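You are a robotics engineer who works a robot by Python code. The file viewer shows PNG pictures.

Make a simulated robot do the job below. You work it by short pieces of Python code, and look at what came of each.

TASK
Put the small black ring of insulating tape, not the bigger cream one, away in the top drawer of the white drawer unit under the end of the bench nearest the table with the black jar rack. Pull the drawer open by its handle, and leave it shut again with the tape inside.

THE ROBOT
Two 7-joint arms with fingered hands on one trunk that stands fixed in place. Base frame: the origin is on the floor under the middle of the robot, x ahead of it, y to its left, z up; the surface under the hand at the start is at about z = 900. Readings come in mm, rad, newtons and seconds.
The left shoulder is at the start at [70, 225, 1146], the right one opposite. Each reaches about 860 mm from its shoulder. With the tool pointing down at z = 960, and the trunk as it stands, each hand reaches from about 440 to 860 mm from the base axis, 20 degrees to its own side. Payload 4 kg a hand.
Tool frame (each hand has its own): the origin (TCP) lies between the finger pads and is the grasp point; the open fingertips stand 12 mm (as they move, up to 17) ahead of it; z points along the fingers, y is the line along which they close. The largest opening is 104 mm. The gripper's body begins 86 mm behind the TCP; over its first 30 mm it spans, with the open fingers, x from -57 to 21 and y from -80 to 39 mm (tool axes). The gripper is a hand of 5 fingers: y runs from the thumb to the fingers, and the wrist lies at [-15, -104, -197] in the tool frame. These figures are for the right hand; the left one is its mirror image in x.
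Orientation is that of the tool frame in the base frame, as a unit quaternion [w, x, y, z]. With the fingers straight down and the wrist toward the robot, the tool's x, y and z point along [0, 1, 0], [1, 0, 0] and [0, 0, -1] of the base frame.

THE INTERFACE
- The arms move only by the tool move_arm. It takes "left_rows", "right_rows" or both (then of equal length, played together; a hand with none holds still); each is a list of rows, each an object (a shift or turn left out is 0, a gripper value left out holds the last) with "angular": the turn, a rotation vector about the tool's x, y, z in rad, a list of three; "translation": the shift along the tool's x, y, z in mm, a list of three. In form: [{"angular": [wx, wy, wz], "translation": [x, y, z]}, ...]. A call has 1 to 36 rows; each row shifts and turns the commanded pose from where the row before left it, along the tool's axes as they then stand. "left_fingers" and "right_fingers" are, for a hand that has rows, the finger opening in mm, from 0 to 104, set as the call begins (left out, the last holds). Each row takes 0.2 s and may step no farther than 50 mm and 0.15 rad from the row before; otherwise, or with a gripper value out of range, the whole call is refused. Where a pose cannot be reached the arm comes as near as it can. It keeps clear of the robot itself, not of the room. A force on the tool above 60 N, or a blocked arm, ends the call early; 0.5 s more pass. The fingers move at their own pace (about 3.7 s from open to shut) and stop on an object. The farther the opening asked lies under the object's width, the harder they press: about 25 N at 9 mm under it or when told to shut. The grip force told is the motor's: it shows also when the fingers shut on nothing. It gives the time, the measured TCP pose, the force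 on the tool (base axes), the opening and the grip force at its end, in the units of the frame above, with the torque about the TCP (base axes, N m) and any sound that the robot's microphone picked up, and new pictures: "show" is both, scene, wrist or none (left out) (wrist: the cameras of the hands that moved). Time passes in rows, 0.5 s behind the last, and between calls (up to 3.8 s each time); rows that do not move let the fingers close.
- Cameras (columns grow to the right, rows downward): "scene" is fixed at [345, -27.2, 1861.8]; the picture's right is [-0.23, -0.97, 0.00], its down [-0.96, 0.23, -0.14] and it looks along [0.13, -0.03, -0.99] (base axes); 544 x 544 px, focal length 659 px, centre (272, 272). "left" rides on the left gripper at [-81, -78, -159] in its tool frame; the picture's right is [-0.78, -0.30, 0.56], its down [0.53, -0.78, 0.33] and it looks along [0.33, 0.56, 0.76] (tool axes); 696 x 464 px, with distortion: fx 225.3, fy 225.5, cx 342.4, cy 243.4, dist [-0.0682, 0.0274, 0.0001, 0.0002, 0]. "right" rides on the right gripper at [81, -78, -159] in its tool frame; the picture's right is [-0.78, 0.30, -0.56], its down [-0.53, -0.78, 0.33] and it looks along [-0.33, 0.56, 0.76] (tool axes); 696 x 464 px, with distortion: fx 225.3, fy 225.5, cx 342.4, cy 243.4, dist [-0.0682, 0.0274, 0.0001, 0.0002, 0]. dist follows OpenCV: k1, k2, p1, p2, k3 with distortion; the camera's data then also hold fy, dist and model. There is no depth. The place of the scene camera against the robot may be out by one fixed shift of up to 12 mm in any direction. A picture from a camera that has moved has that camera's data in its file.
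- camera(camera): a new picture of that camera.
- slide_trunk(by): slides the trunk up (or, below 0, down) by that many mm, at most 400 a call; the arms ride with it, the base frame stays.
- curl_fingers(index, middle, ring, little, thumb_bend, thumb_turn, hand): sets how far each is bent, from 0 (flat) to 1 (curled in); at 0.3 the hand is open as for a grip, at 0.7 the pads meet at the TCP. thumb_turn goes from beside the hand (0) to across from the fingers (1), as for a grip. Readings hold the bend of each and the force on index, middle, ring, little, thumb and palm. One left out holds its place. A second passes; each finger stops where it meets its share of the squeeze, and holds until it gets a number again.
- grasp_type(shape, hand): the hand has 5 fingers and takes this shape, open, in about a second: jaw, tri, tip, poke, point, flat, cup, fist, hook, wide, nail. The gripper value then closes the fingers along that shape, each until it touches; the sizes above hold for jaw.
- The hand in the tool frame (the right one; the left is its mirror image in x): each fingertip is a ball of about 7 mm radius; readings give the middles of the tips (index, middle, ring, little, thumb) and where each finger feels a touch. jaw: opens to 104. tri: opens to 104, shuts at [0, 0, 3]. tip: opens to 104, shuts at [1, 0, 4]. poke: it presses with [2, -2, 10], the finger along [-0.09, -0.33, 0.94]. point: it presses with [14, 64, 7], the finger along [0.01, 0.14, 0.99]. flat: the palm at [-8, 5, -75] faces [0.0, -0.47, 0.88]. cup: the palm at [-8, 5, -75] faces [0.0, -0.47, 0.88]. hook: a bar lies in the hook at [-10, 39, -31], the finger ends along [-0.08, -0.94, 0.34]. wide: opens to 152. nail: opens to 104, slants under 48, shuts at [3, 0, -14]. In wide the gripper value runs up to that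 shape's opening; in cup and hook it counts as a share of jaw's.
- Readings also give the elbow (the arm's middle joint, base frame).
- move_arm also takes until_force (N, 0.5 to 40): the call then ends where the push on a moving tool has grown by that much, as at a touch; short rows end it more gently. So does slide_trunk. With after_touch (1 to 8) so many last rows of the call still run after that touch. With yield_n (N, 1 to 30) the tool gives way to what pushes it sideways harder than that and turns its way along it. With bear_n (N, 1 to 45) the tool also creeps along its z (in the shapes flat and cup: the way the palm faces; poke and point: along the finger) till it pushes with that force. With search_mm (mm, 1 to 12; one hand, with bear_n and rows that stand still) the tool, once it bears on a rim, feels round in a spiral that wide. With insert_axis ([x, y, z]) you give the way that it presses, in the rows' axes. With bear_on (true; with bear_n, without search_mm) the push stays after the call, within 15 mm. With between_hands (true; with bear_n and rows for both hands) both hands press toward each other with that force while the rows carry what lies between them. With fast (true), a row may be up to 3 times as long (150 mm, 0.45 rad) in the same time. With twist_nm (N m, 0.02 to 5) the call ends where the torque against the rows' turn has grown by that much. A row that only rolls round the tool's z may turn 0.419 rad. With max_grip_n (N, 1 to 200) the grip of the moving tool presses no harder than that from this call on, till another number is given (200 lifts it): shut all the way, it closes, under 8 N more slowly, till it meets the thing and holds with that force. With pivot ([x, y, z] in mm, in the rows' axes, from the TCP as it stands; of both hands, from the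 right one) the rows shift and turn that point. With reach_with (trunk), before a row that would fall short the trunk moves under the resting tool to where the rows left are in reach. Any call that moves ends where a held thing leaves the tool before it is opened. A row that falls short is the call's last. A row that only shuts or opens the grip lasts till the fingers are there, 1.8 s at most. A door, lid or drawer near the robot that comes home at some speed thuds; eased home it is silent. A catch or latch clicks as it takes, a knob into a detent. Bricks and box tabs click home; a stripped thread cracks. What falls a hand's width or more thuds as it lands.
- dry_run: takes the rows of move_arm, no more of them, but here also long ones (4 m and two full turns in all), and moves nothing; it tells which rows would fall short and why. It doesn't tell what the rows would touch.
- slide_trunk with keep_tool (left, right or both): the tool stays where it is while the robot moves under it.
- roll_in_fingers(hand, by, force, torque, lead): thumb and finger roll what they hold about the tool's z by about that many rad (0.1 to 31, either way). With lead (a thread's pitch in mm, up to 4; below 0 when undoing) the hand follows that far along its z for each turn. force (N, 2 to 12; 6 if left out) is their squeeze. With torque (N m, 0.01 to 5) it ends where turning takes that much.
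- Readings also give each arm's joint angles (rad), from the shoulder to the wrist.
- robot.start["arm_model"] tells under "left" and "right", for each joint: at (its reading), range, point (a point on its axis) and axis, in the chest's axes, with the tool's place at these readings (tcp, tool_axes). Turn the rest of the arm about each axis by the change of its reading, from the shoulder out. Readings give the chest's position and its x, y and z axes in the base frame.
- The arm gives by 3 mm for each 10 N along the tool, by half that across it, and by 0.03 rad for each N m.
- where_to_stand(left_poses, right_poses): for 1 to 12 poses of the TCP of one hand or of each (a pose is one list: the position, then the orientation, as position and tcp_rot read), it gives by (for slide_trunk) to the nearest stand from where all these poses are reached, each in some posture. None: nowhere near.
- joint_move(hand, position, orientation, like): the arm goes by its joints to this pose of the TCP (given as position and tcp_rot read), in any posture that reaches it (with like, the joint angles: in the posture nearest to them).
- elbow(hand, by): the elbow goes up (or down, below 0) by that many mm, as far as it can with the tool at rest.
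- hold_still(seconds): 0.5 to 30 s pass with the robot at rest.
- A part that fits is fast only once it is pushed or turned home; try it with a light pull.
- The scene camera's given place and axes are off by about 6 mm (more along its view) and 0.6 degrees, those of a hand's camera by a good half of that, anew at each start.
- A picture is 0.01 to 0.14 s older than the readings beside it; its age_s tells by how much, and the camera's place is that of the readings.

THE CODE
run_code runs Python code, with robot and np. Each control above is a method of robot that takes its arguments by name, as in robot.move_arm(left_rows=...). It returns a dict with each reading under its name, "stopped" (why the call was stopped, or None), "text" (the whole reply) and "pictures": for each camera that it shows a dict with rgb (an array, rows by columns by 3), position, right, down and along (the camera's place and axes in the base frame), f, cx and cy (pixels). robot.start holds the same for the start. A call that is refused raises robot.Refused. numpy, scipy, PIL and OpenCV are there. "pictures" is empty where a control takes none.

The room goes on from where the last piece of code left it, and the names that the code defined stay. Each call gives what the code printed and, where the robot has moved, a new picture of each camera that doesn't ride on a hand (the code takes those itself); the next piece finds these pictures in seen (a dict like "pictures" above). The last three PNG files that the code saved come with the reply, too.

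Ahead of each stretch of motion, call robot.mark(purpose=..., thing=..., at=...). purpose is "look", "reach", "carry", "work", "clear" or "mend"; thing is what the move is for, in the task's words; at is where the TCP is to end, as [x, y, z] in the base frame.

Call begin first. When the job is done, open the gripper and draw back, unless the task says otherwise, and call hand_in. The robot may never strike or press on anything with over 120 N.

Request:
begin()

```text
The code runs in /workdir/runs/start0.
time: 0.0
left_position: [505.1, 184.3, 1130.3]
left_tcp_rot: [0.0, 0.707, 0.707, 0.0]
left_wrist_force: [-0.9, -0.3, 0.7]
left_wrist_torque: [0.03, -0.01, 0.03]
left_gripper_width: 103.8
left_grasp_force: 0.0
left_shape: jaw
left_bend: [0.3, 0.3, 0.3, 0.3, 0.3, 0.97]
left_finger forces: [0.0, 0.0, 0.1, 0.1, 0.0, 0.0]
left_fingertips: [[-5.5, 57.7, 3.2], [10.7, 58.9, 3.8], [27.2, 60.1, 0.2], [43.3, 56.4, -18.3], [-0.1, -58.9, 2.1]]
left_joint angles: [1.426, 0.684, -0.745, 2.007, 1.101, -2.011, 0.963]
left_elbow: [333.7, 422.5, 1122.3]
right_position: [534.0, -297.9, 1090.4]
right_tcp_rot: [0.0, 0.706, 0.708, 0.0]
right_wrist_force: [0.1, -0.3, 0.4]
right_wrist_torque: [-0.03, -0.02, 0.02]
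right_gripper_width: 103.4
right_grasp_force: 0.0
right_shape: jaw
right_bend: [0.3, 0.3, 0.3, 0.3, 0.3, 0.97]
right_finger forces: [0.0, 0.1, 0.0, 0.0, 0.0, 0.0]
right_fingertips: [[5.9, 58.2, 2.9], [-10.6, 59.0, 3.9], [-27.9, 59.4, -0.7], [-42.6, 56.9, -19.0], [-0.2, -59.2, 2.1]]
right_joint angles: [1.248, 0.977, -0.667, 1.937, -2.014, 1.758, -2.457]
right_elbow: [259.5, -491.1, 1100.3]
trunk travel left (down, up): [-641.0, 299.0]
chest position: [0.9, -0.1, 1145.8]
chest axes: [[1.0, 0.0, -0.0002], [0.0, 1.0, 0.0], [0.0002, 0.0, 1.0]]
at 0 s; pictures: scene
```

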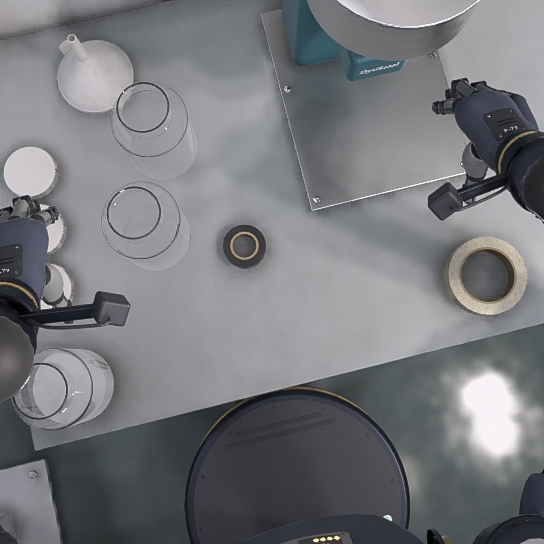

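```python
from PIL import Image
import json
print(robot.start.keys())
print(robot.start['arm_model'])
pics={}
for c in ['scene','left','right']:
    r=robot.camera(camera=c)
    p=r['pictures'][c]
    pics[c]=p
    print(c,{k:v for k,v in p.items() if k!='rgb'})
    im=Image.fromarray(p['rgb']); im=im.resize((im.width*2,im.height*2),Image.LANCZOS); im.save(f'{c}0.png')
```

```text
dict_keys(['stopped', 'text', 'time', 'left_position', 'left_tcp_rot', 'left_wrist_force', 'left_wrist_torque', 'left_gripper_width', 'left_grasp_force', 'left_shape', 'left_bend', 'left_finger forces', 'left_fingertips', 'left_joint angles', 'left_elbow', 'right_position', 'right_tcp_rot', 'right_wrist_force', 'right_wrist_torque', 'right_gripper_width', 'right_grasp_force', 'right_shape', 'right_bend', 'right_finger forces', 'right_fingertips', 'right_joint angles', 'right_elbow', 'trunk travel left (down, up)', 'chest position', 'chest axes', 'pictures', 'arm_model'])
{'left': {'at': [1.42611, 0.68469, -0.74491, 2.00695, 1.10183, -2.0101, 0.96325], 'range': [[-1.15192, 2.96706], [-0.40143, 2.56563], [-2.56563, 2.56563], [0.03491, 2.51327], [-2.86234, 2.86234], [-2.00713, 2.00713], [-3.00197, 3.00197]], 'point': [[69.8, 155.0, 0.1], [69.8, 225.0, 0.1], [145.7, 287.7, -11.0], [333.3, 423.3, -23.4], [367.2, 356.6, 44.7], [400.3, 199.9, 181.9], [433.4, 199.9, 137.9]], 'axis': [[0.0, -1.0, 0.0], [0.1439, 0.0, 0.9896], [-0.7665, -0.6325, 0.1115], [0.3626, -0.5695, -0.7377], [-0.1566, 0.7431, -0.6506], [-0.6556, -0.5709, -0.4942], [-0.6019, 0.0, 0.7985]], 'slides': [False, False, False, False, False, False, False], 'tcp': [504.7, 184.9, -15.4], 'tool_axes': [[-0.0001, 1.0, 0.0], [1.0, 0.0001, 0.0001], [0.0001, 0.0, -1.0]]}, 'right': {'at': [1.24826, 0.97773, -0.66724, 1.93766, -2.01463, 1.7579, -2.4583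], 'range': [[-1.15192, 2.96706], [-0.40143, 2.56563], [-2.56563, 2.56563], [0.03491, 2.51327], [-2.86234, 2.86234], [-2.00713, 2.00713], [-3.00197, 3.00197]], 'point': [[69.8, -155.0, 0.1], [69.8, -225.0, 0.1], [122.3, -307.0, -17.4], [259.5, -491.7, -46.7], [323.9, -443.1, 14.4], [428.5, -312.4, 142.4], [461.6, -312.4, 98.5]], 'axis': [[0.0, -1.0, 0.0], [-0.3167, 0.0, -0.9485], [0.5302, -0.8292, -0.177], [-0.4218, -0.439, 0.7933], [0.4964, 0.6203, 0.6072], [-0.5041, 0.7755, -0.3801], [0.602, 0.0, -0.7985]], 'slides': [False, False, False, False, False, False, False], 'tcp': [533.0, -297.4, -54.8], 'tool_axes': [[0.0, 1.0, 0.0], [1.0, 0.0, 0.0002], [0.0002, 0.0, -1.0]]}}
scene {'position': array([ 345. ,  -27.2, 1861.8]), 'right': array([-0.2349, -0.972 ,  0.    ]), 'down': array([-0.9629,  0.2327, -0.137 ]), 'along': array([ 0.1331, -0.0322, -0.9906]), 'f': 659.4, 'cx': 272.0, 'cy': 272.0, 'age_s': 0.094}
left {'position': array([ 426. ,  101.8, 1289.4]), 'right': array([-0.2968, -0.7762, -0.5563]), 'down': array([-0.7764,  0.5352, -0.3327]), 'along': array([ 0.5561,  0.3331, -0.7614]), 'f': 225.3, 'cx': 342.4, 'cy': 243.4, 'fy': 225.5, 'dist': array([-0.0682,  0.0274,  0.0001,  0.0002,  0.    ]), 'model': 'radial', 'age_s': 0.108}
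right {'position': array([ 456. , -215.6, 1248.5]), 'right': array([ 0.2967, -0.7772,  0.5549]), 'down': array([-0.7767, -0.5345, -0.3332]), 'along': array([ 0.5557, -0.3321, -0.7622]), 'f': 225.3, 'cx': 342.4, 'cy': 243.4, 'fy': 225.5, 'dist': array([-0.0682,  0.0274,  0.0001,  0.0002,  0.    ]), 'model': 'radial', 'age_s': 0.112}
at 0 s; pictures: scene0.png, left0.png, right0.png
```

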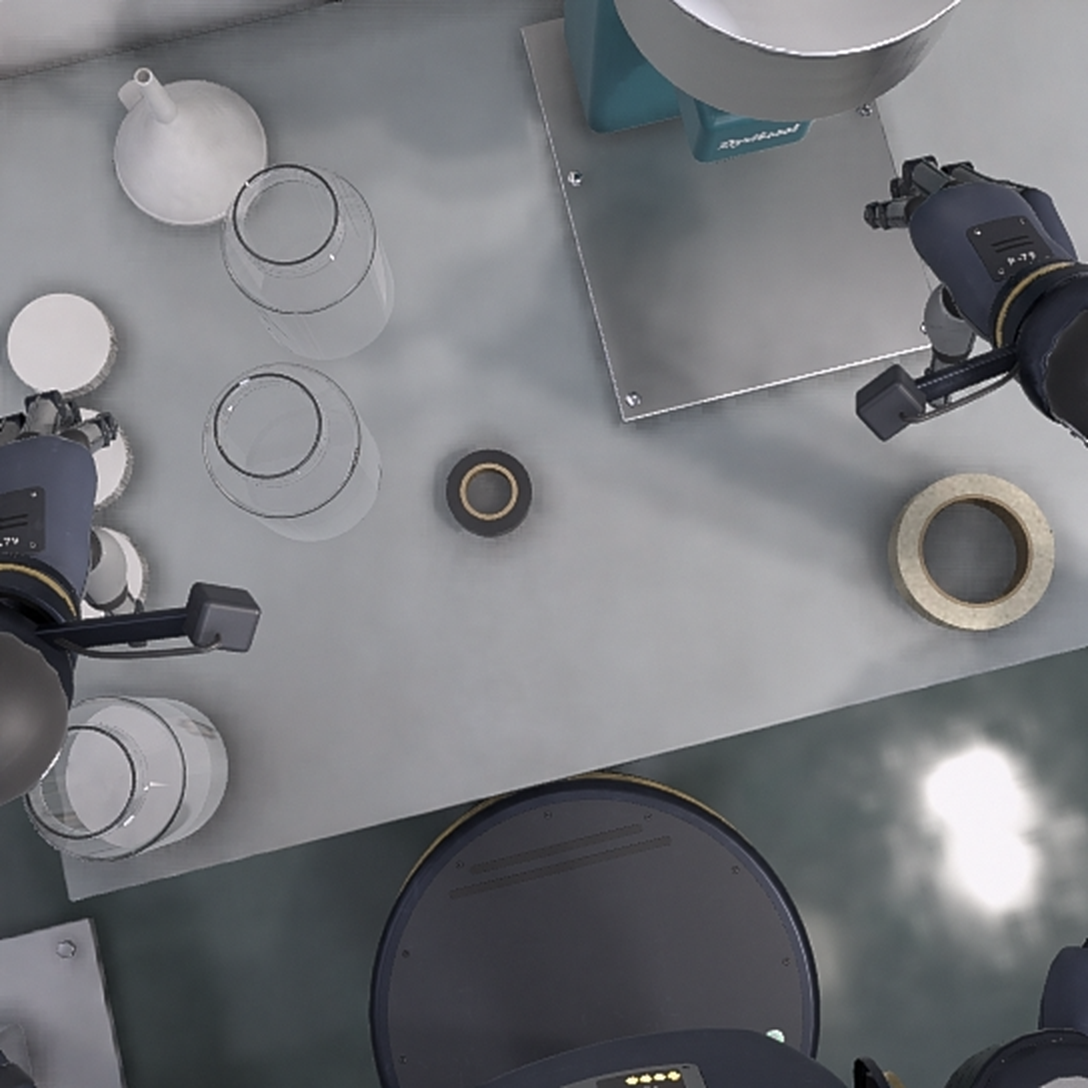

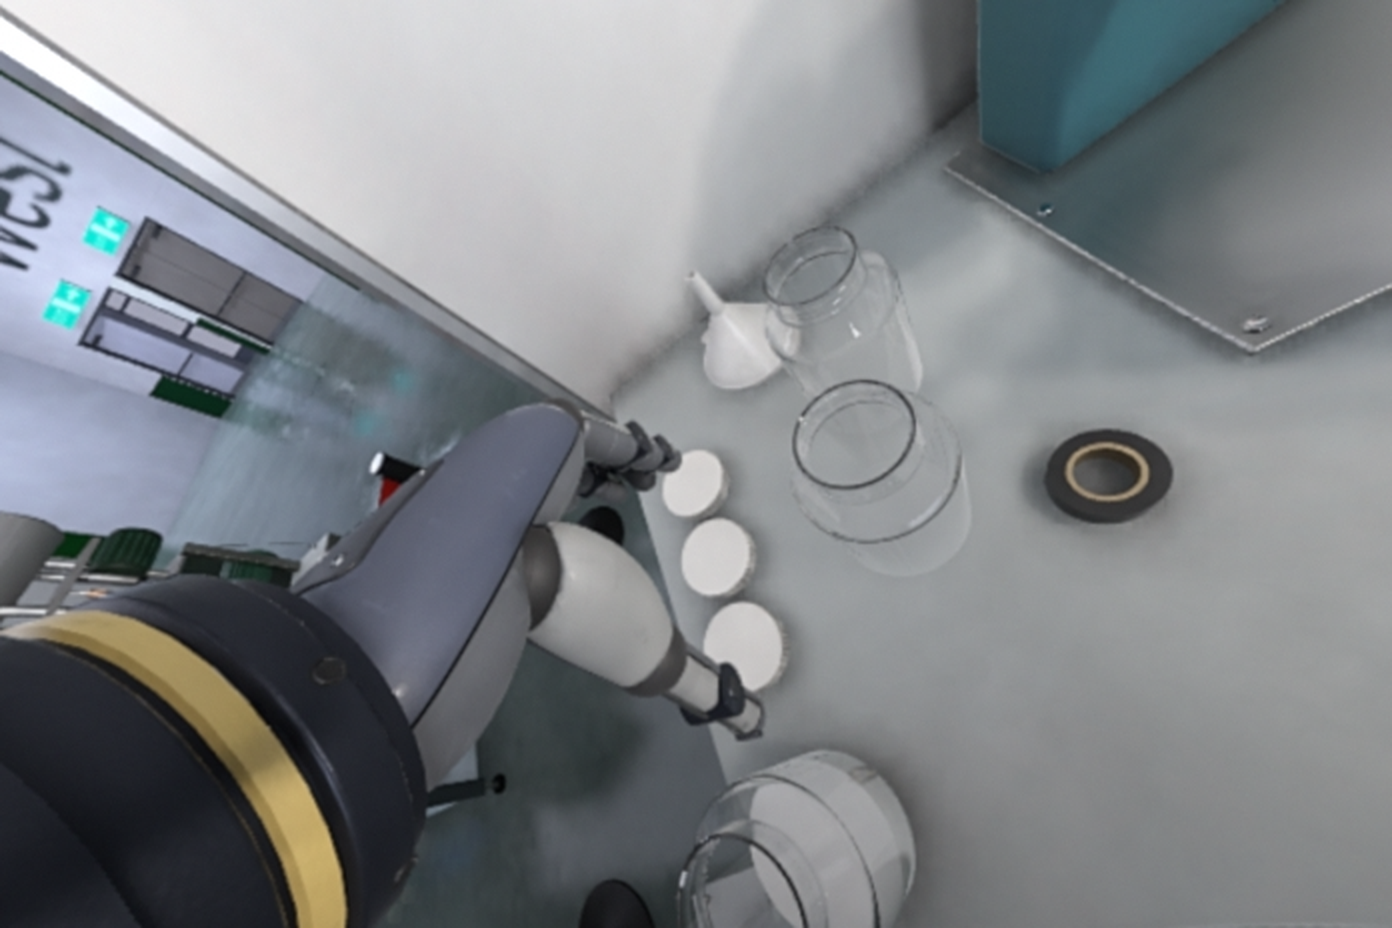

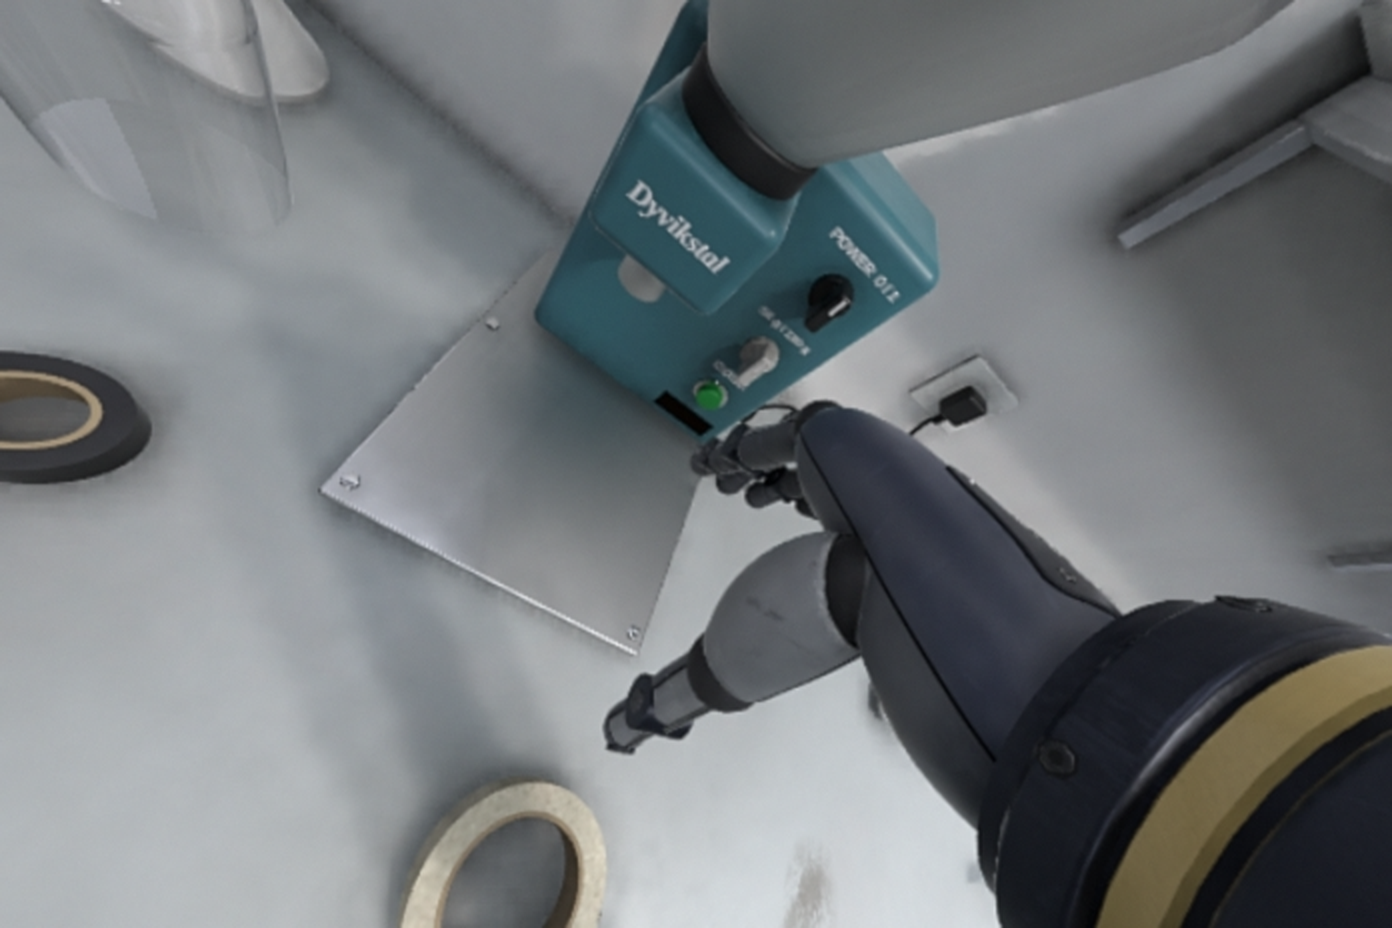

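```python
import cv2
from scipy.spatial.transform import Rotation as Rot
def ray(p,u,v):
    if 'dist' in p:
        K=np.array([[p['f'],0,p['cx']],[0,p['fy'],p['cy']],[0,0,1]])
        x,y=cv2.undistortPointsIter(np.array([[[u,v]]],float),K,np.array(p['dist']),None,None,(cv2.TERM_CRITERIA_COUNT|cv2.TERM_CRITERIA_EPS,100,1e-9))[0,0]
    else:
        x=(u-p['cx'])/p['f']; y=(v-p['cy'])/p['f']
    d=np.array(p['right'])*x+np.array(p['down'])*y+np.array(p['along'])
    return np.array(p['position']),d/np.linalg.norm(d)
def onplane(p,u,v,val,ax=2):
    o,d=ray(p,u,v); return o+d*(val-o[ax])/d[ax]
def proj(p,X):
    d=np.array(X,float)-p['position']; x=d@p['right']/(d@p['along']); y=d@p['down']/(d@p['along'])
    if 'dist' in p:
        k1,k2,p1,p2,k3=p['dist']; r2=x*x+y*y; s=1+k1*r2+k2*r2*r2+k3*r2**3
        x,y=x*s+2*p1*x*y+p2*(r2+2*x*x), y*s+p1*(r2+2*y*y)+2*p2*x*y
        return np.array([p['cx']+p['f']*x,p['cy']+p['fy']*y])
    return np.array([p['cx']+p['f']*x,p['cy']+p['f']*y])
def tri(*obs):
    A=np.zeros((3,3));b=np.zeros(3)
    rs=[ray(*o) for o in obs]
    for o,d in rs:
        M=np.eye(3)-np.outer(d,d);A+=M;b+=M@o
    X=np.linalg.solve(A,b)
    return X,[round(float(np.linalg.norm(np.cross(X-o,d))),1) for o,d in rs]
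np.set_printoptions(precision=3,suppress=True)
S,L,R_=pics['scene'],pics['left'],pics['right']
print('plate corner',tri((S,312.5,210),(L,626,175.5),(R_,160,245)))
print('tape',tri((S,244.5,245.5),(L,553.5,236)))
for n,uv in dict(corner=(36,450),edgeR=(543,324),edgeM=(272,391),back=(0,39),back2=(170,0),tapeL=(223,246),tapeR=(266,246),cream=(487,275)).items():
    print(n,onplane(S,*uv,900))
print('jar1 top',tri((S,134,212.5),(L,427.5,217)))
print('jar2 top',tri((S,143,107),(L,405.5,133)))
print('jar3 top',onplane(S,41,390,1035))
for z in (700,800,900): print('table corner',onplane(S,46,459,z),onplane(S,62,543,z),onplane(S,0,470,z))
for z in (200,300,400): print('base',onplane(S,186,505,z),onplane(S,410,495,z),onplane(S,297,387,z))
```

```text
plate corner (array([ 541.913, -132.351,  911.262]), [8.2, 3.8, 4.8])
tape (array([516.787, -28.68 , 907.467]), [4.1, 4.1])
corner [304.981 327.066 900.   ]
edgeR [ 307.184 -424.175  900.   ]
edgeM [306.472 -17.922 900.   ]
back [927.106 265.285 900.   ]
back2 [928.439  -4.375 900.   ]
tapeL [529.045   2.921 900.   ]
tapeR [514.091 -58.958 900.   ]
cream [ 395.582 -364.934  900.   ]
jar1 top (array([ 569.292,   96.722, 1041.696]), [2.3, 2.3])
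jar2 top (array([ 699.753,   54.817, 1050.791]), [2.8, 2.8])
jar3 top [ 380.087  257.831 1035.   ]
table corner [277.894 386.904 700.   ] [136.563 386.724 700.   ] [278.408 466.713 700.   ]
table corner [283.67  351.261 800.   ] [154.504 351.096 800.   ] [284.139 424.2   800.   ]
table corner [289.446 315.617 900.   ] [172.445 315.468 900.   ] [289.871 381.688 900.   ]
base [ 62.695 255.567 200.   ] [ -42.351 -278.691  200.   ] [273.357 -73.833 200.   ]
base [ 79.682 238.551 300.   ] [ -19.042 -263.557  300.   ] [277.668 -71.027 300.   ]
base [ 96.67  221.536 400.   ] [   4.267 -248.423  400.   ] [281.979 -68.221 400.   ]
at 0 s; pictures: none, as the robot has not moved
```

```python
def crop(p,box,s,name,gamma=1.0):
    a=p['rgb']
    if gamma!=1: a=(255*(a/255.)**gamma).astype(np.uint8)
    im=Image.fromarray(a).crop(box); im=im.resize((im.width*s,im.height*s),Image.BICUBIC); im.save(name)
crop(S,(0,330,260,544),5,'a.png',0.7)
crop(L,(170,180,400,464),4,'b.png',0.6)
crop(L,(0,180,230,330),6,'c.png',0.8)
for uv in [(301,262),(308,452),(249,392),(215,400),(238,375),(190,232)]:
    print(uv,onplane(L,*uv,0),onplane(L,*uv,800))
```

```text
(301, 262) [1452.738 1079.37     0.   ] [815.705 472.843 800.   ]
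(308, 452) [ 238.189 1363.942    0.   ] [354.715 580.854 800.   ]
(249, 392) [ 691.704 1874.428    0.   ] [526.85  774.612 800.   ]
(215, 400) [ 750.941 2350.955    0.   ] [549.333 955.481 800.   ]
(238, 375) [ 853.374 2004.461    0.   ] [588.212 823.967 800.   ]
(190, 232) [3323.1   3150.843    0.   ] [1525.613 1259.084  800.   ]
at 0 s; pictures: a.png, b.png, c.png
```

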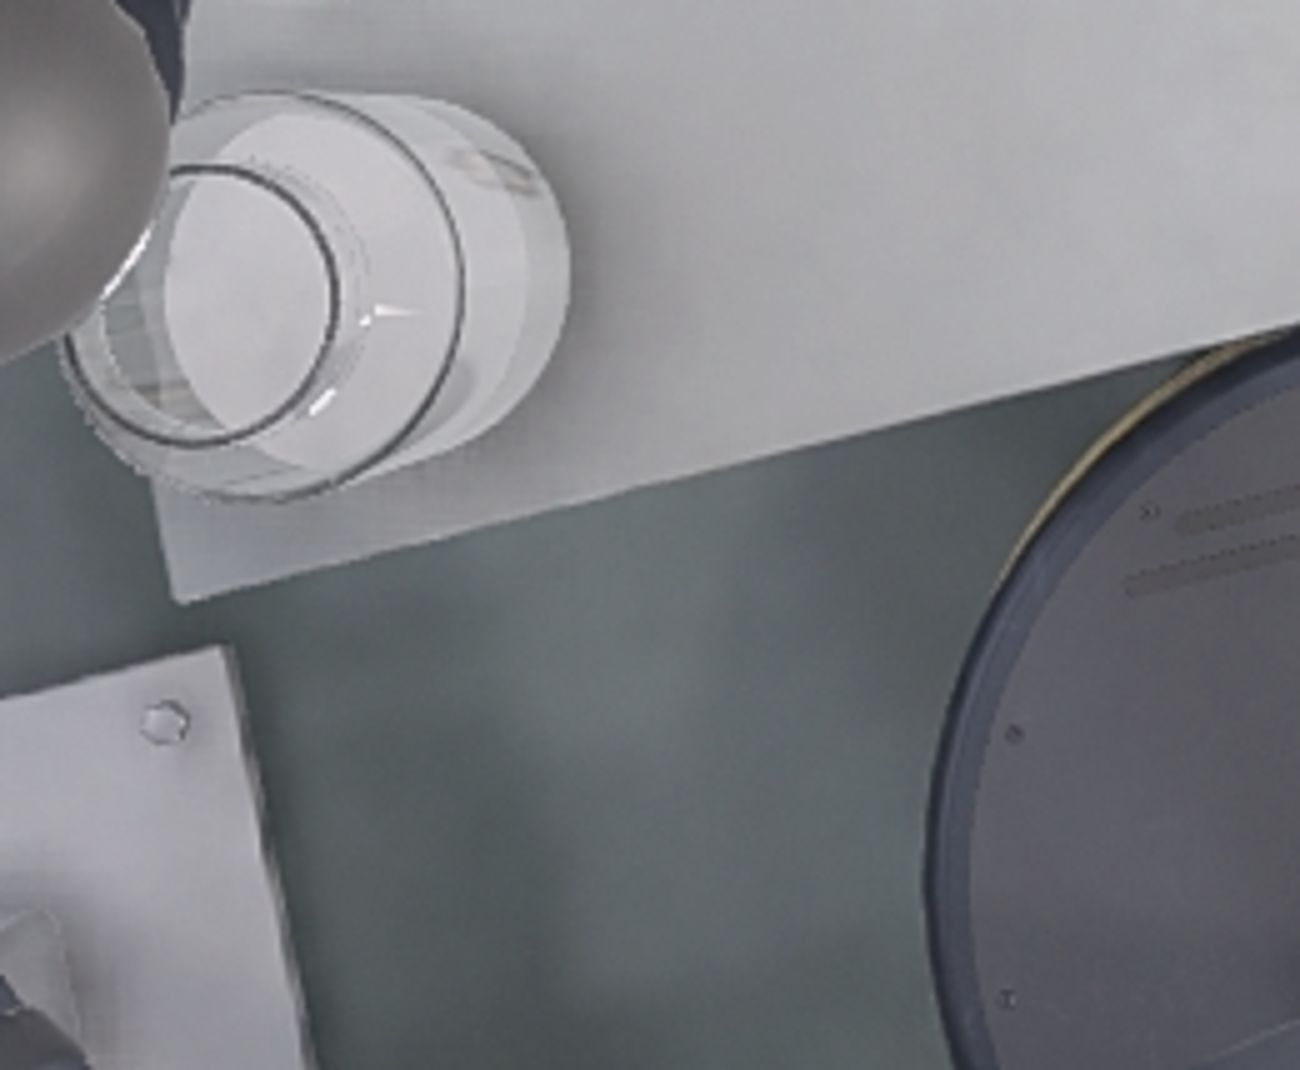

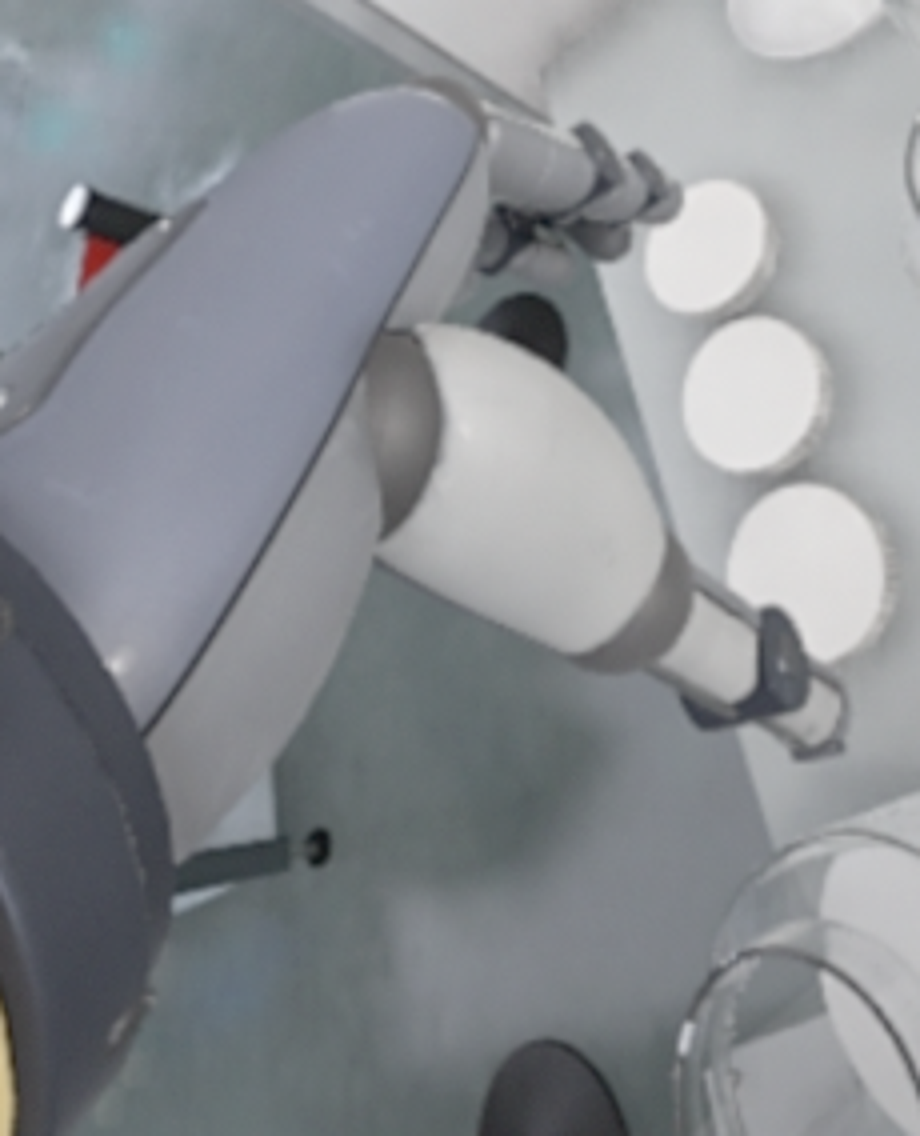

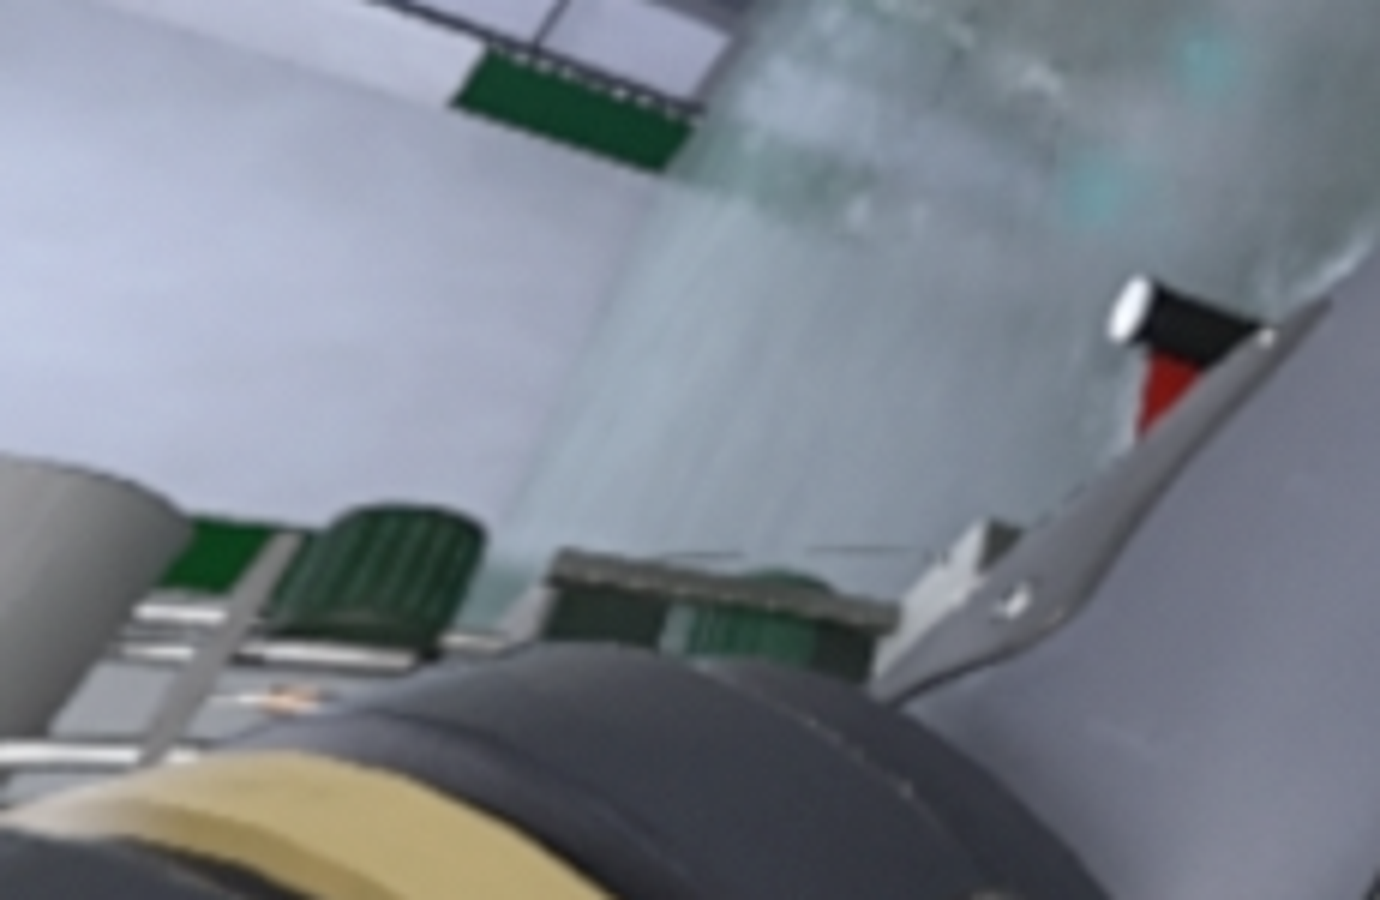

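```python
for uv in [(0,463),(250,463),(400,463),(485,463),(485,350),(560,290),(695,320),(690,280),(565,120)]:
    print(uv,onplane(R_,*uv,900),onplane(R_,*uv,928,0))
AM=robot.start['arm_model']
def fk(side,q,chest=(0.9,-0.1,1145.8)):
    m=AM[side];T=np.eye(4);pts=[]
    for i in range(7):
        p=np.array(m['point'][i]);a=np.array(m['axis'][i]);a=a/np.linalg.norm(a)
        pts.append(T[:3,:3]@p+T[:3,3]+chest)
        Rr=Rot.from_rotvec(a*(q[i]-m['at'][i])).as_matrix()
        E=np.eye(4);E[:3,:3]=Rr;E[:3,3]=p-Rr@p;T=T@E
    return T[:3,:3]@np.array(m['tcp'])+T[:3,3]+chest, T[:3,:3]@np.array(m['tool_axes']).T, np.array(pts)
def q2R(q): return Rot.from_quat([q[1],q[2],q[3],q[0]]).as_matrix()
def R2q(R): 
    q=Rot.from_matrix(R).as_quat(); return [float(q[3]),float(q[0]),float(q[1]),float(q[2])]
R0=np.array([[0,1,0],[1,0,0],[0,0,-1.]]).T
def ori(yaw=0,pitch=0,roll=0):
    # pitch: fingers raised from straight down toward ahead (deg); yaw about vertical; roll about tool z
    return Rot.from_euler('z',yaw,degrees=True).as_matrix()@Rot.from_euler('y',-pitch,degrees=True).as_matrix()@R0@Rot.from_euler('z',roll,degrees=True).as_matrix()
def mkrows(p,R,wps,step=40,ang=0.12):
    rows=[];p=np.array(p,float)
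    for P,Q in wps:
        P=np.array(P,float);rv=Rot.from_matrix(R.T@Q).as_rotvec()
        n=max(1,int(np.ceil(max(np.linalg.norm(P-p)/step,np.linalg.norm(rv)/ang))))
        d=(P-p)/n
        for i in range(n):
            rows.append({'translation':(R.T@d).tolist(),'angular':(rv/n).tolist()})
            R=R@Rot.from_rotvec(rv/n).as_matrix()
        p=P
    return rows
st=robot.start
p0=np.array(st['right_position']);Rr0=q2R(st['right_tcp_rot'])
for P,Q in [([240,-520,1020],ori(-55,10)),([220,-560,1030],ori(-60,20)),([250,-520,1000],ori(-45,10))]:
    rows=mkrows(p0,Rr0,[(P,Q)])
    print(len(rows),'wrist',P+Q@[-15,-104,-197],'cam',P+Q@[81,-78,-159],Q@[-0.33,0.56,0.76])
    print(robot.dry_run(right_rows=rows)['text'])
crop(R_,(350,230,696,464),4,'a.png',1.0)
crop(S,(330,300,544,544),4,'b.png',0.7)
```

```text
(0, 463) [ 344.41  -159.605  900.   ] [ 928.    -452.445 2722.577]
(250, 463) [ 361.976 -356.827  900.   ] [ 928.     493.355 2997.96 ]
(400, 463) [ 399.554 -611.446  900.   ] [ 928.    3094.455 4162.651]
(485, 463) [ 438.469 -873.783  900.   ] [  928.    17505.539 10631.63 ]
(485, 350) [ 685.599 -898.958  900.   ] [  928.    -1620.418   532.069]
(560, 290) [ 1326.182 -1772.971   900.   ] [  928.    -1060.342  1059.468]
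(695, 320) [ 25798.338 -58035.819    900.   ] [  928.    -1292.499  1242.009]
(690, 280) [-6806.002 13040.827   900.   ] [  928.    -1077.213  1271.151]
(565, 120) [13039420.754 -8270973.46       900.   ] [ 928.    -514.995 1248.487]
10 wrist [ 149.346 -416.684 1195.948] cam [ 246.456 -388.    1163.04 ] [ 0.122 -0.749 -0.651]
right hand would fall short: row 7, 8, 9, 10 (row 7: joint 4 at its end (1 is at the shoulder); short by 18.0 mm and 0.052 rad; the last pose is in reach with the trunk moved by -100.0 mm; with reach_with the robot looks for a place from which the rows are in reach)
right fingertips at the last pose, as now bent (base frame): [[277.0, -563.0, 1027.0], [263.0, -573.0, 1026.0], [249.0, -582.0, 1030.0], [234.0, -587.0, 1049.0], [206.0, -471.0, 1008.0]]
11 wrist [ 124.457 -424.514 1179.549] cam [ 226.309 -408.928 1152.734] [ 0.107 -0.846 -0.523]
right hand would fall short: row 7, 8, 9, 10 (row 7: joint 4 at its end (1 is at the shoulder); short by 31.0 mm and 0.087 rad; the last pose is in reach with the trunk moved by -100.0 mm; with reach_with the robot looks for a place from which the rows are in reach)
right fingertips at the last pose, as now bent (base frame): [[251.0, -604.0, 1047.0], [237.0, -613.0, 1046.0], [222.0, -621.0, 1050.0], [205.0, -621.0, 1067.0], [191.0, -511.0, 1008.0]]
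10 wrist [ 142.782 -433.996 1175.948] cam [ 233.436 -388.885 1143.04 ] [ 0.25  -0.717 -0.651]
right hand would fall short: row 8, 9 (row 8: joint 4 at its end (1 is at the shoulder); short by 36.0 mm and 0.087 rad; the last pose is in reach with the trunk moved by -100.0 mm; with reach_with the robot looks for a place from which the rows are in reach)
right fingertips at the last pose, as now bent (base frame): [[294.0, -555.0, 1007.0], [282.0, -568.0, 1006.0], [270.0, -580.0, 1010.0], [255.0, -586.0, 1029.0], [208.0, -478.0, 988.0]]
at 0 s; pictures: scene, a.png, b.png
```

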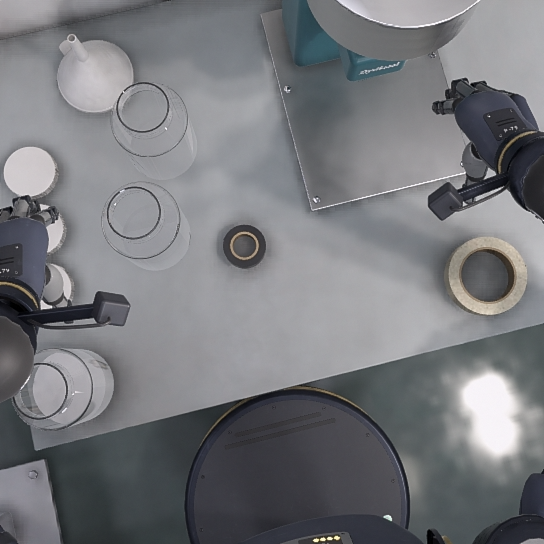

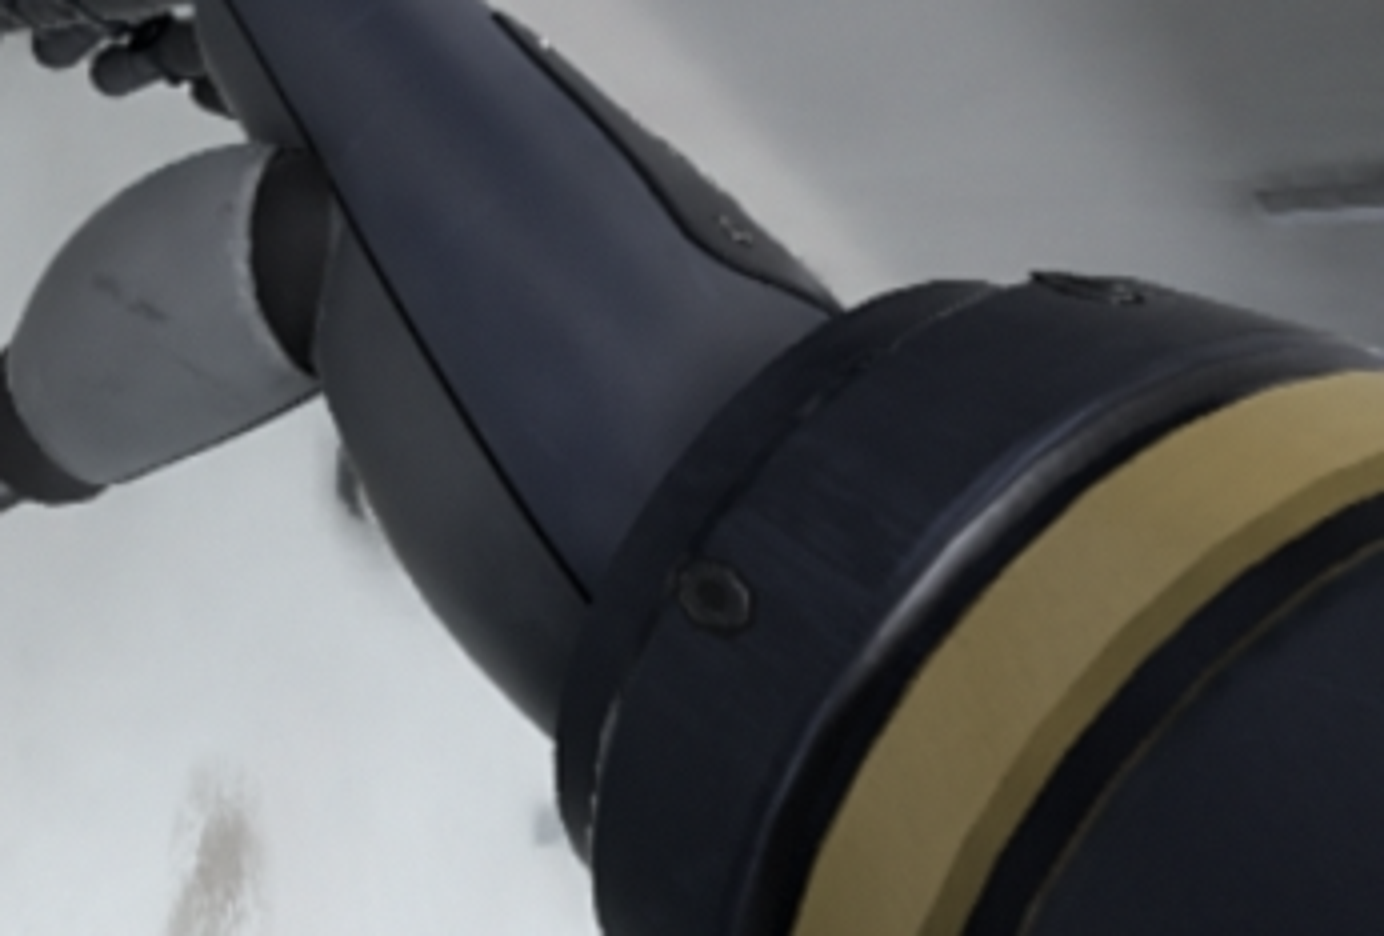

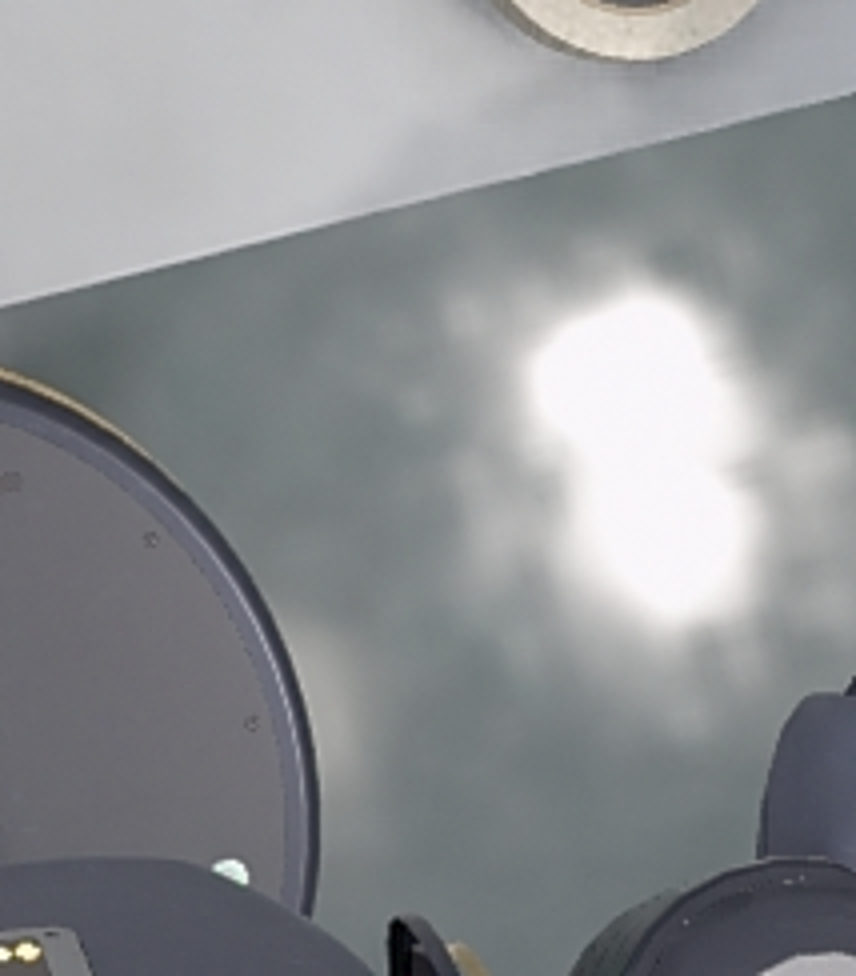

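```python
pl=np.array(st['left_position']);Rl=q2R(st['left_tcp_rot'])
wps=[([390,350,1125],ori(-10,3)),([290,430,1070],ori(-22,8)),([230,440,960],ori(-30,15))]
rows=mkrows(pl,Rl,wps)
r=robot.dry_run(left_rows=rows);print(len(rows),r.keys());print(r['text'])
P,Q=wps[-1];print('wrist',P+Q@[15,-104,-197],'cam',P+Q@[-81,-78,-159],Q@[0.33,0.56,0.76])
for uv in [(46,459),(33,474),(10,513),(62,543)]: print(onplane(S,*uv,0))
```

```text
14 dict_keys(['stopped', 'text', 'every row is in reach', 'left fingertips at the last pose, as now bent (base frame)', 'pictures'])
every row is in reach
left fingertips at the last pose, as now bent (base frame): [[276.0, 407.0, 972.0], [286.0, 421.0, 971.0], [294.0, 436.0, 975.0], [295.0, 453.0, 993.0], [181.0, 469.0, 942.0]]
wrist [ 106.346  528.712 1123.37 ] cam [  88.613  428.099 1093.394] [ 0.804 -0.083 -0.589]
[237.462 636.407   0.   ]
[206.642 678.501   0.   ]
[120.491 758.284   0.   ]
[ 10.977 636.119   0.   ]
at 0 s; pictures: scene
```

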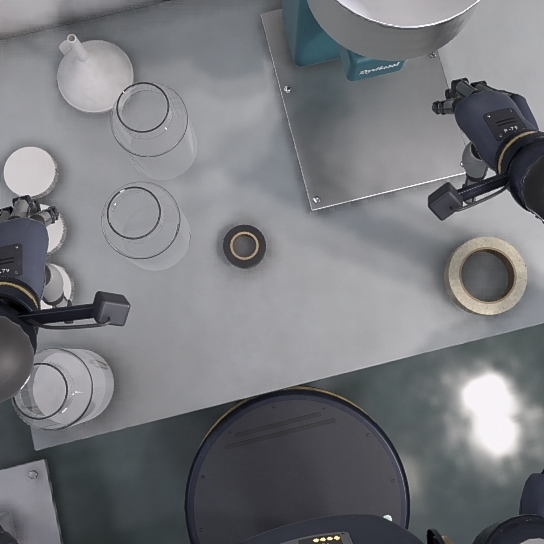

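```python
print([proj(L,X) for X in [(237,636,0),(237,900,0),(237,1030,0)]], onplane(L,353,441,0),onplane(L,375,435,0))
ok=abs(onplane(L,375,435,0)[0]-237)<60
print(ok)
def show(r,keys=('position','tcp_rot','wrist_force','gripper_width','grasp_force','joint angles','elbow'),sides=('left','right')):
    print('t',r['time'],'stopped',r['stopped'])
    for s in sides:
        print(s,{k:np.round(r[f'{s}_{k}'],3).tolist() for k in keys})
    for ln in r['text'].split('\n'):
        if 'sound' in ln or 'chest position' in ln: print(ln)
def save(p,name,s=2,gamma=1.0): crop(p,(0,0,p['rgb'].shape[1],p['rgb'].shape[0]),s,name,gamma)
if ok:
    robot.mark(purpose='look',thing='white drawer unit',at=[230,440,960])
    r=robot.move_arm(left_rows=rows,show='wrist');show(r)
    L1=r['pictures']['left'];save(L1,'a.png')
    cmd={'left':(np.array(P,float),Q),'right':(p0,Rr0)}
```

```text
[array([416.294, 420.968]), array([371.661, 434.136]), array([352.116, 439.759])] [ 230.853 1026.306    0.   ] [229.749 881.892   0.   ]
True
t 3.3 stopped None
left {'position': [230.0, 438.1, 959.9], 'tcp_rot': [0.116, 0.859, 0.494, 0.065], 'wrist_force': [-0.6, 0.1, -0.2], 'gripper_width': 103.8, 'grasp_force': 0.0, 'joint angles': [1.73, 2.541, -1.674, 2.276, 2.176, -1.038, -0.967], 'elbow': [-187.4, 426.4, 1102.6]}
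right {'position': [534.0, -297.7, 1090.6], 'tcp_rot': [0.0, 0.706, 0.708, 0.0], 'wrist_force': [-0.4, -0.3, 0.4], 'gripper_width': 103.4, 'grasp_force': 0.2, 'joint angles': [1.25, 0.977, -0.667, 1.936, -2.014, 1.759, -2.459], 'elbow': [260.5, -489.4, 1097.9]}
chest position: [0.7, 0.1, 1145.3]
at 3 s; pictures: scene, a.png
```

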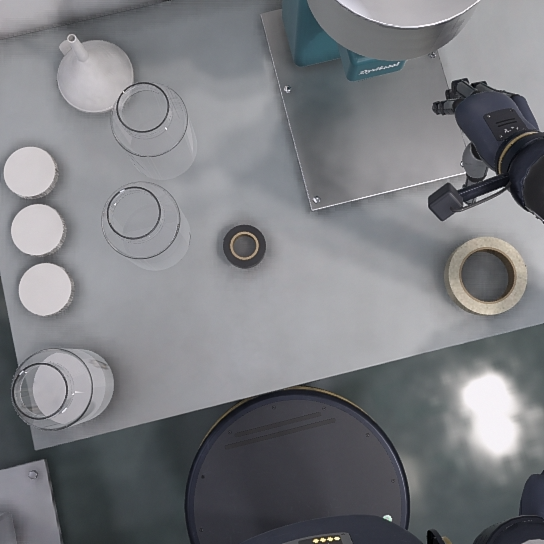

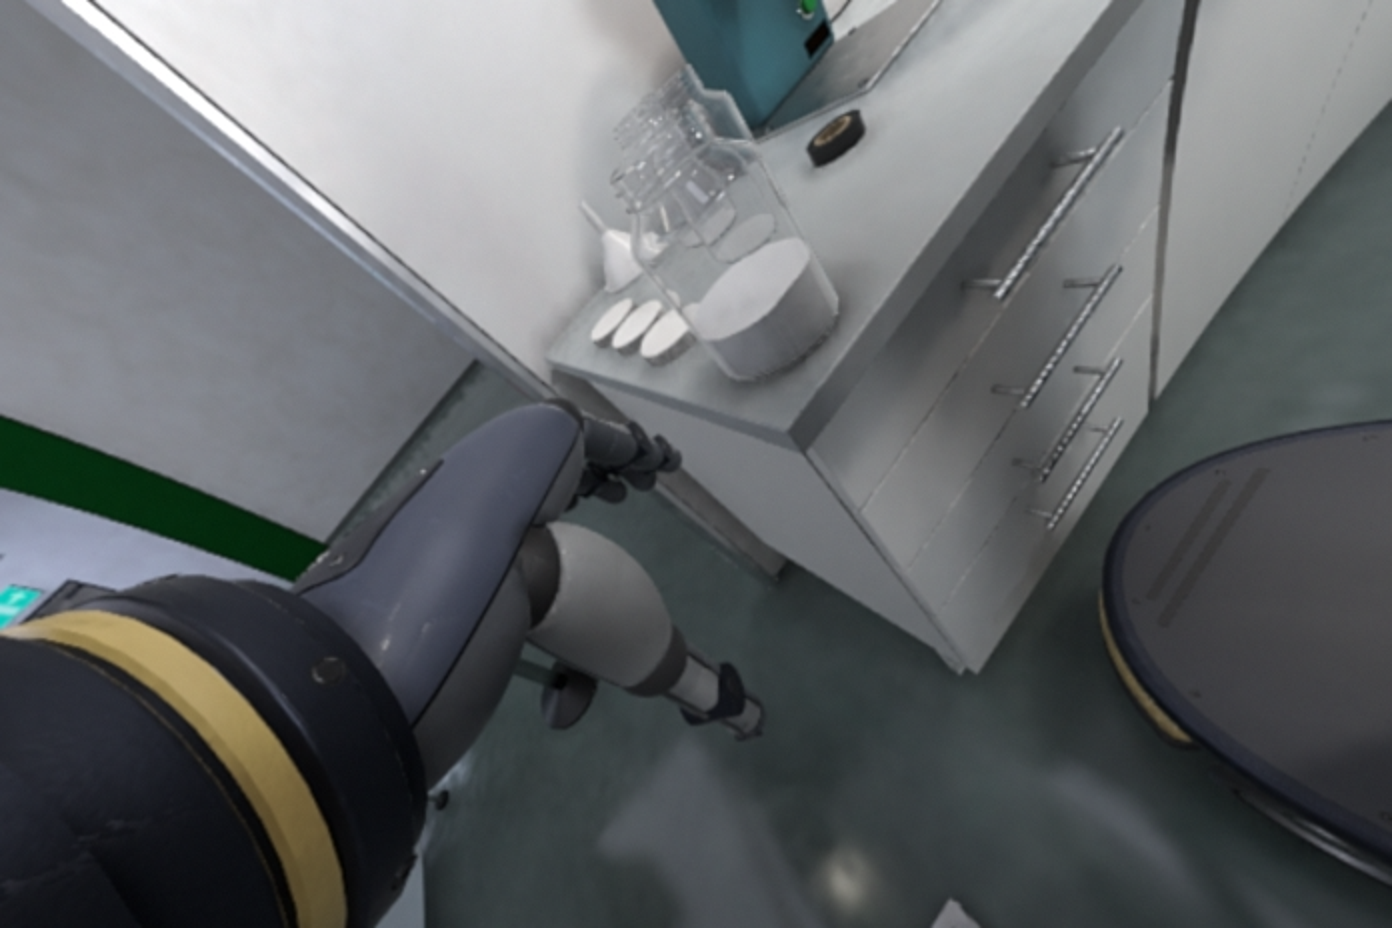

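```python
L1=robot.camera(camera='left')['pictures']['left']
crop(L1,(440,20,620,220),6,'a.png',0.9)
crop(L1,(370,170,600,360),6,'b.png',0.8)
print(L1['position'])
print('bench corner',tri((S,36,450),(L1,394.5,215.5)), onplane(L1,394.5,215.5,900))
print('tape top',tri((S,244.5,245.5),(L,553.5,236),(L1,416.5,66)))
print('plate',onplane(L1,475,450,0))
print('unit bottom',onplane(L1,487.5,336,0),onplane(L1,481,336,0),onplane(L1,574,206,0))
for x in (320,335,350,365):
    print(x,'post1',onplane(L1,482,143,x,0),'post2',onplane(L1,527,81,x,0),'gapL',onplane(L1,431,255,x,0),'gapR',onplane(L1,585,41,x,0))
```

```text
[  87.1  426.1 1092.9]
bench corner (array([304.532, 329.375, 893.071]), [0.3, 0.3]) [296.759 332.555 900.   ]
tape top (array([514.741, -28.285, 914.32 ]), [4.8, 3.8, 2.0])
plate [236.197 652.997   0.   ]
unit bottom [387.981 293.44    0.   ] [407.242 307.722   0.   ] [ 378.78  -395.313    0.   ]
320 post1 [320.    110.827 814.058] post2 [320.    -42.278 812.571] gapL [320.    313.858 750.964] gapR [ 320.    -237.309  743.261]
335 post1 [335.     90.522 796.099] post2 [335.    -72.444 794.516] gapL [335.    306.629 728.942] gapR [ 335.    -280.036  720.743]
350 post1 [350.     70.216 778.14 ] post2 [ 350.    -102.61   776.461] gapL [350.    299.4   706.919] gapR [ 350.    -322.763  698.224]
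365 post1 [365.     49.911 760.181] post2 [ 365.    -132.776  758.407] gapL [365.    292.172 684.897] gapR [ 365.    -365.49   675.706]
at 3 s; pictures: a.png, b.png
```

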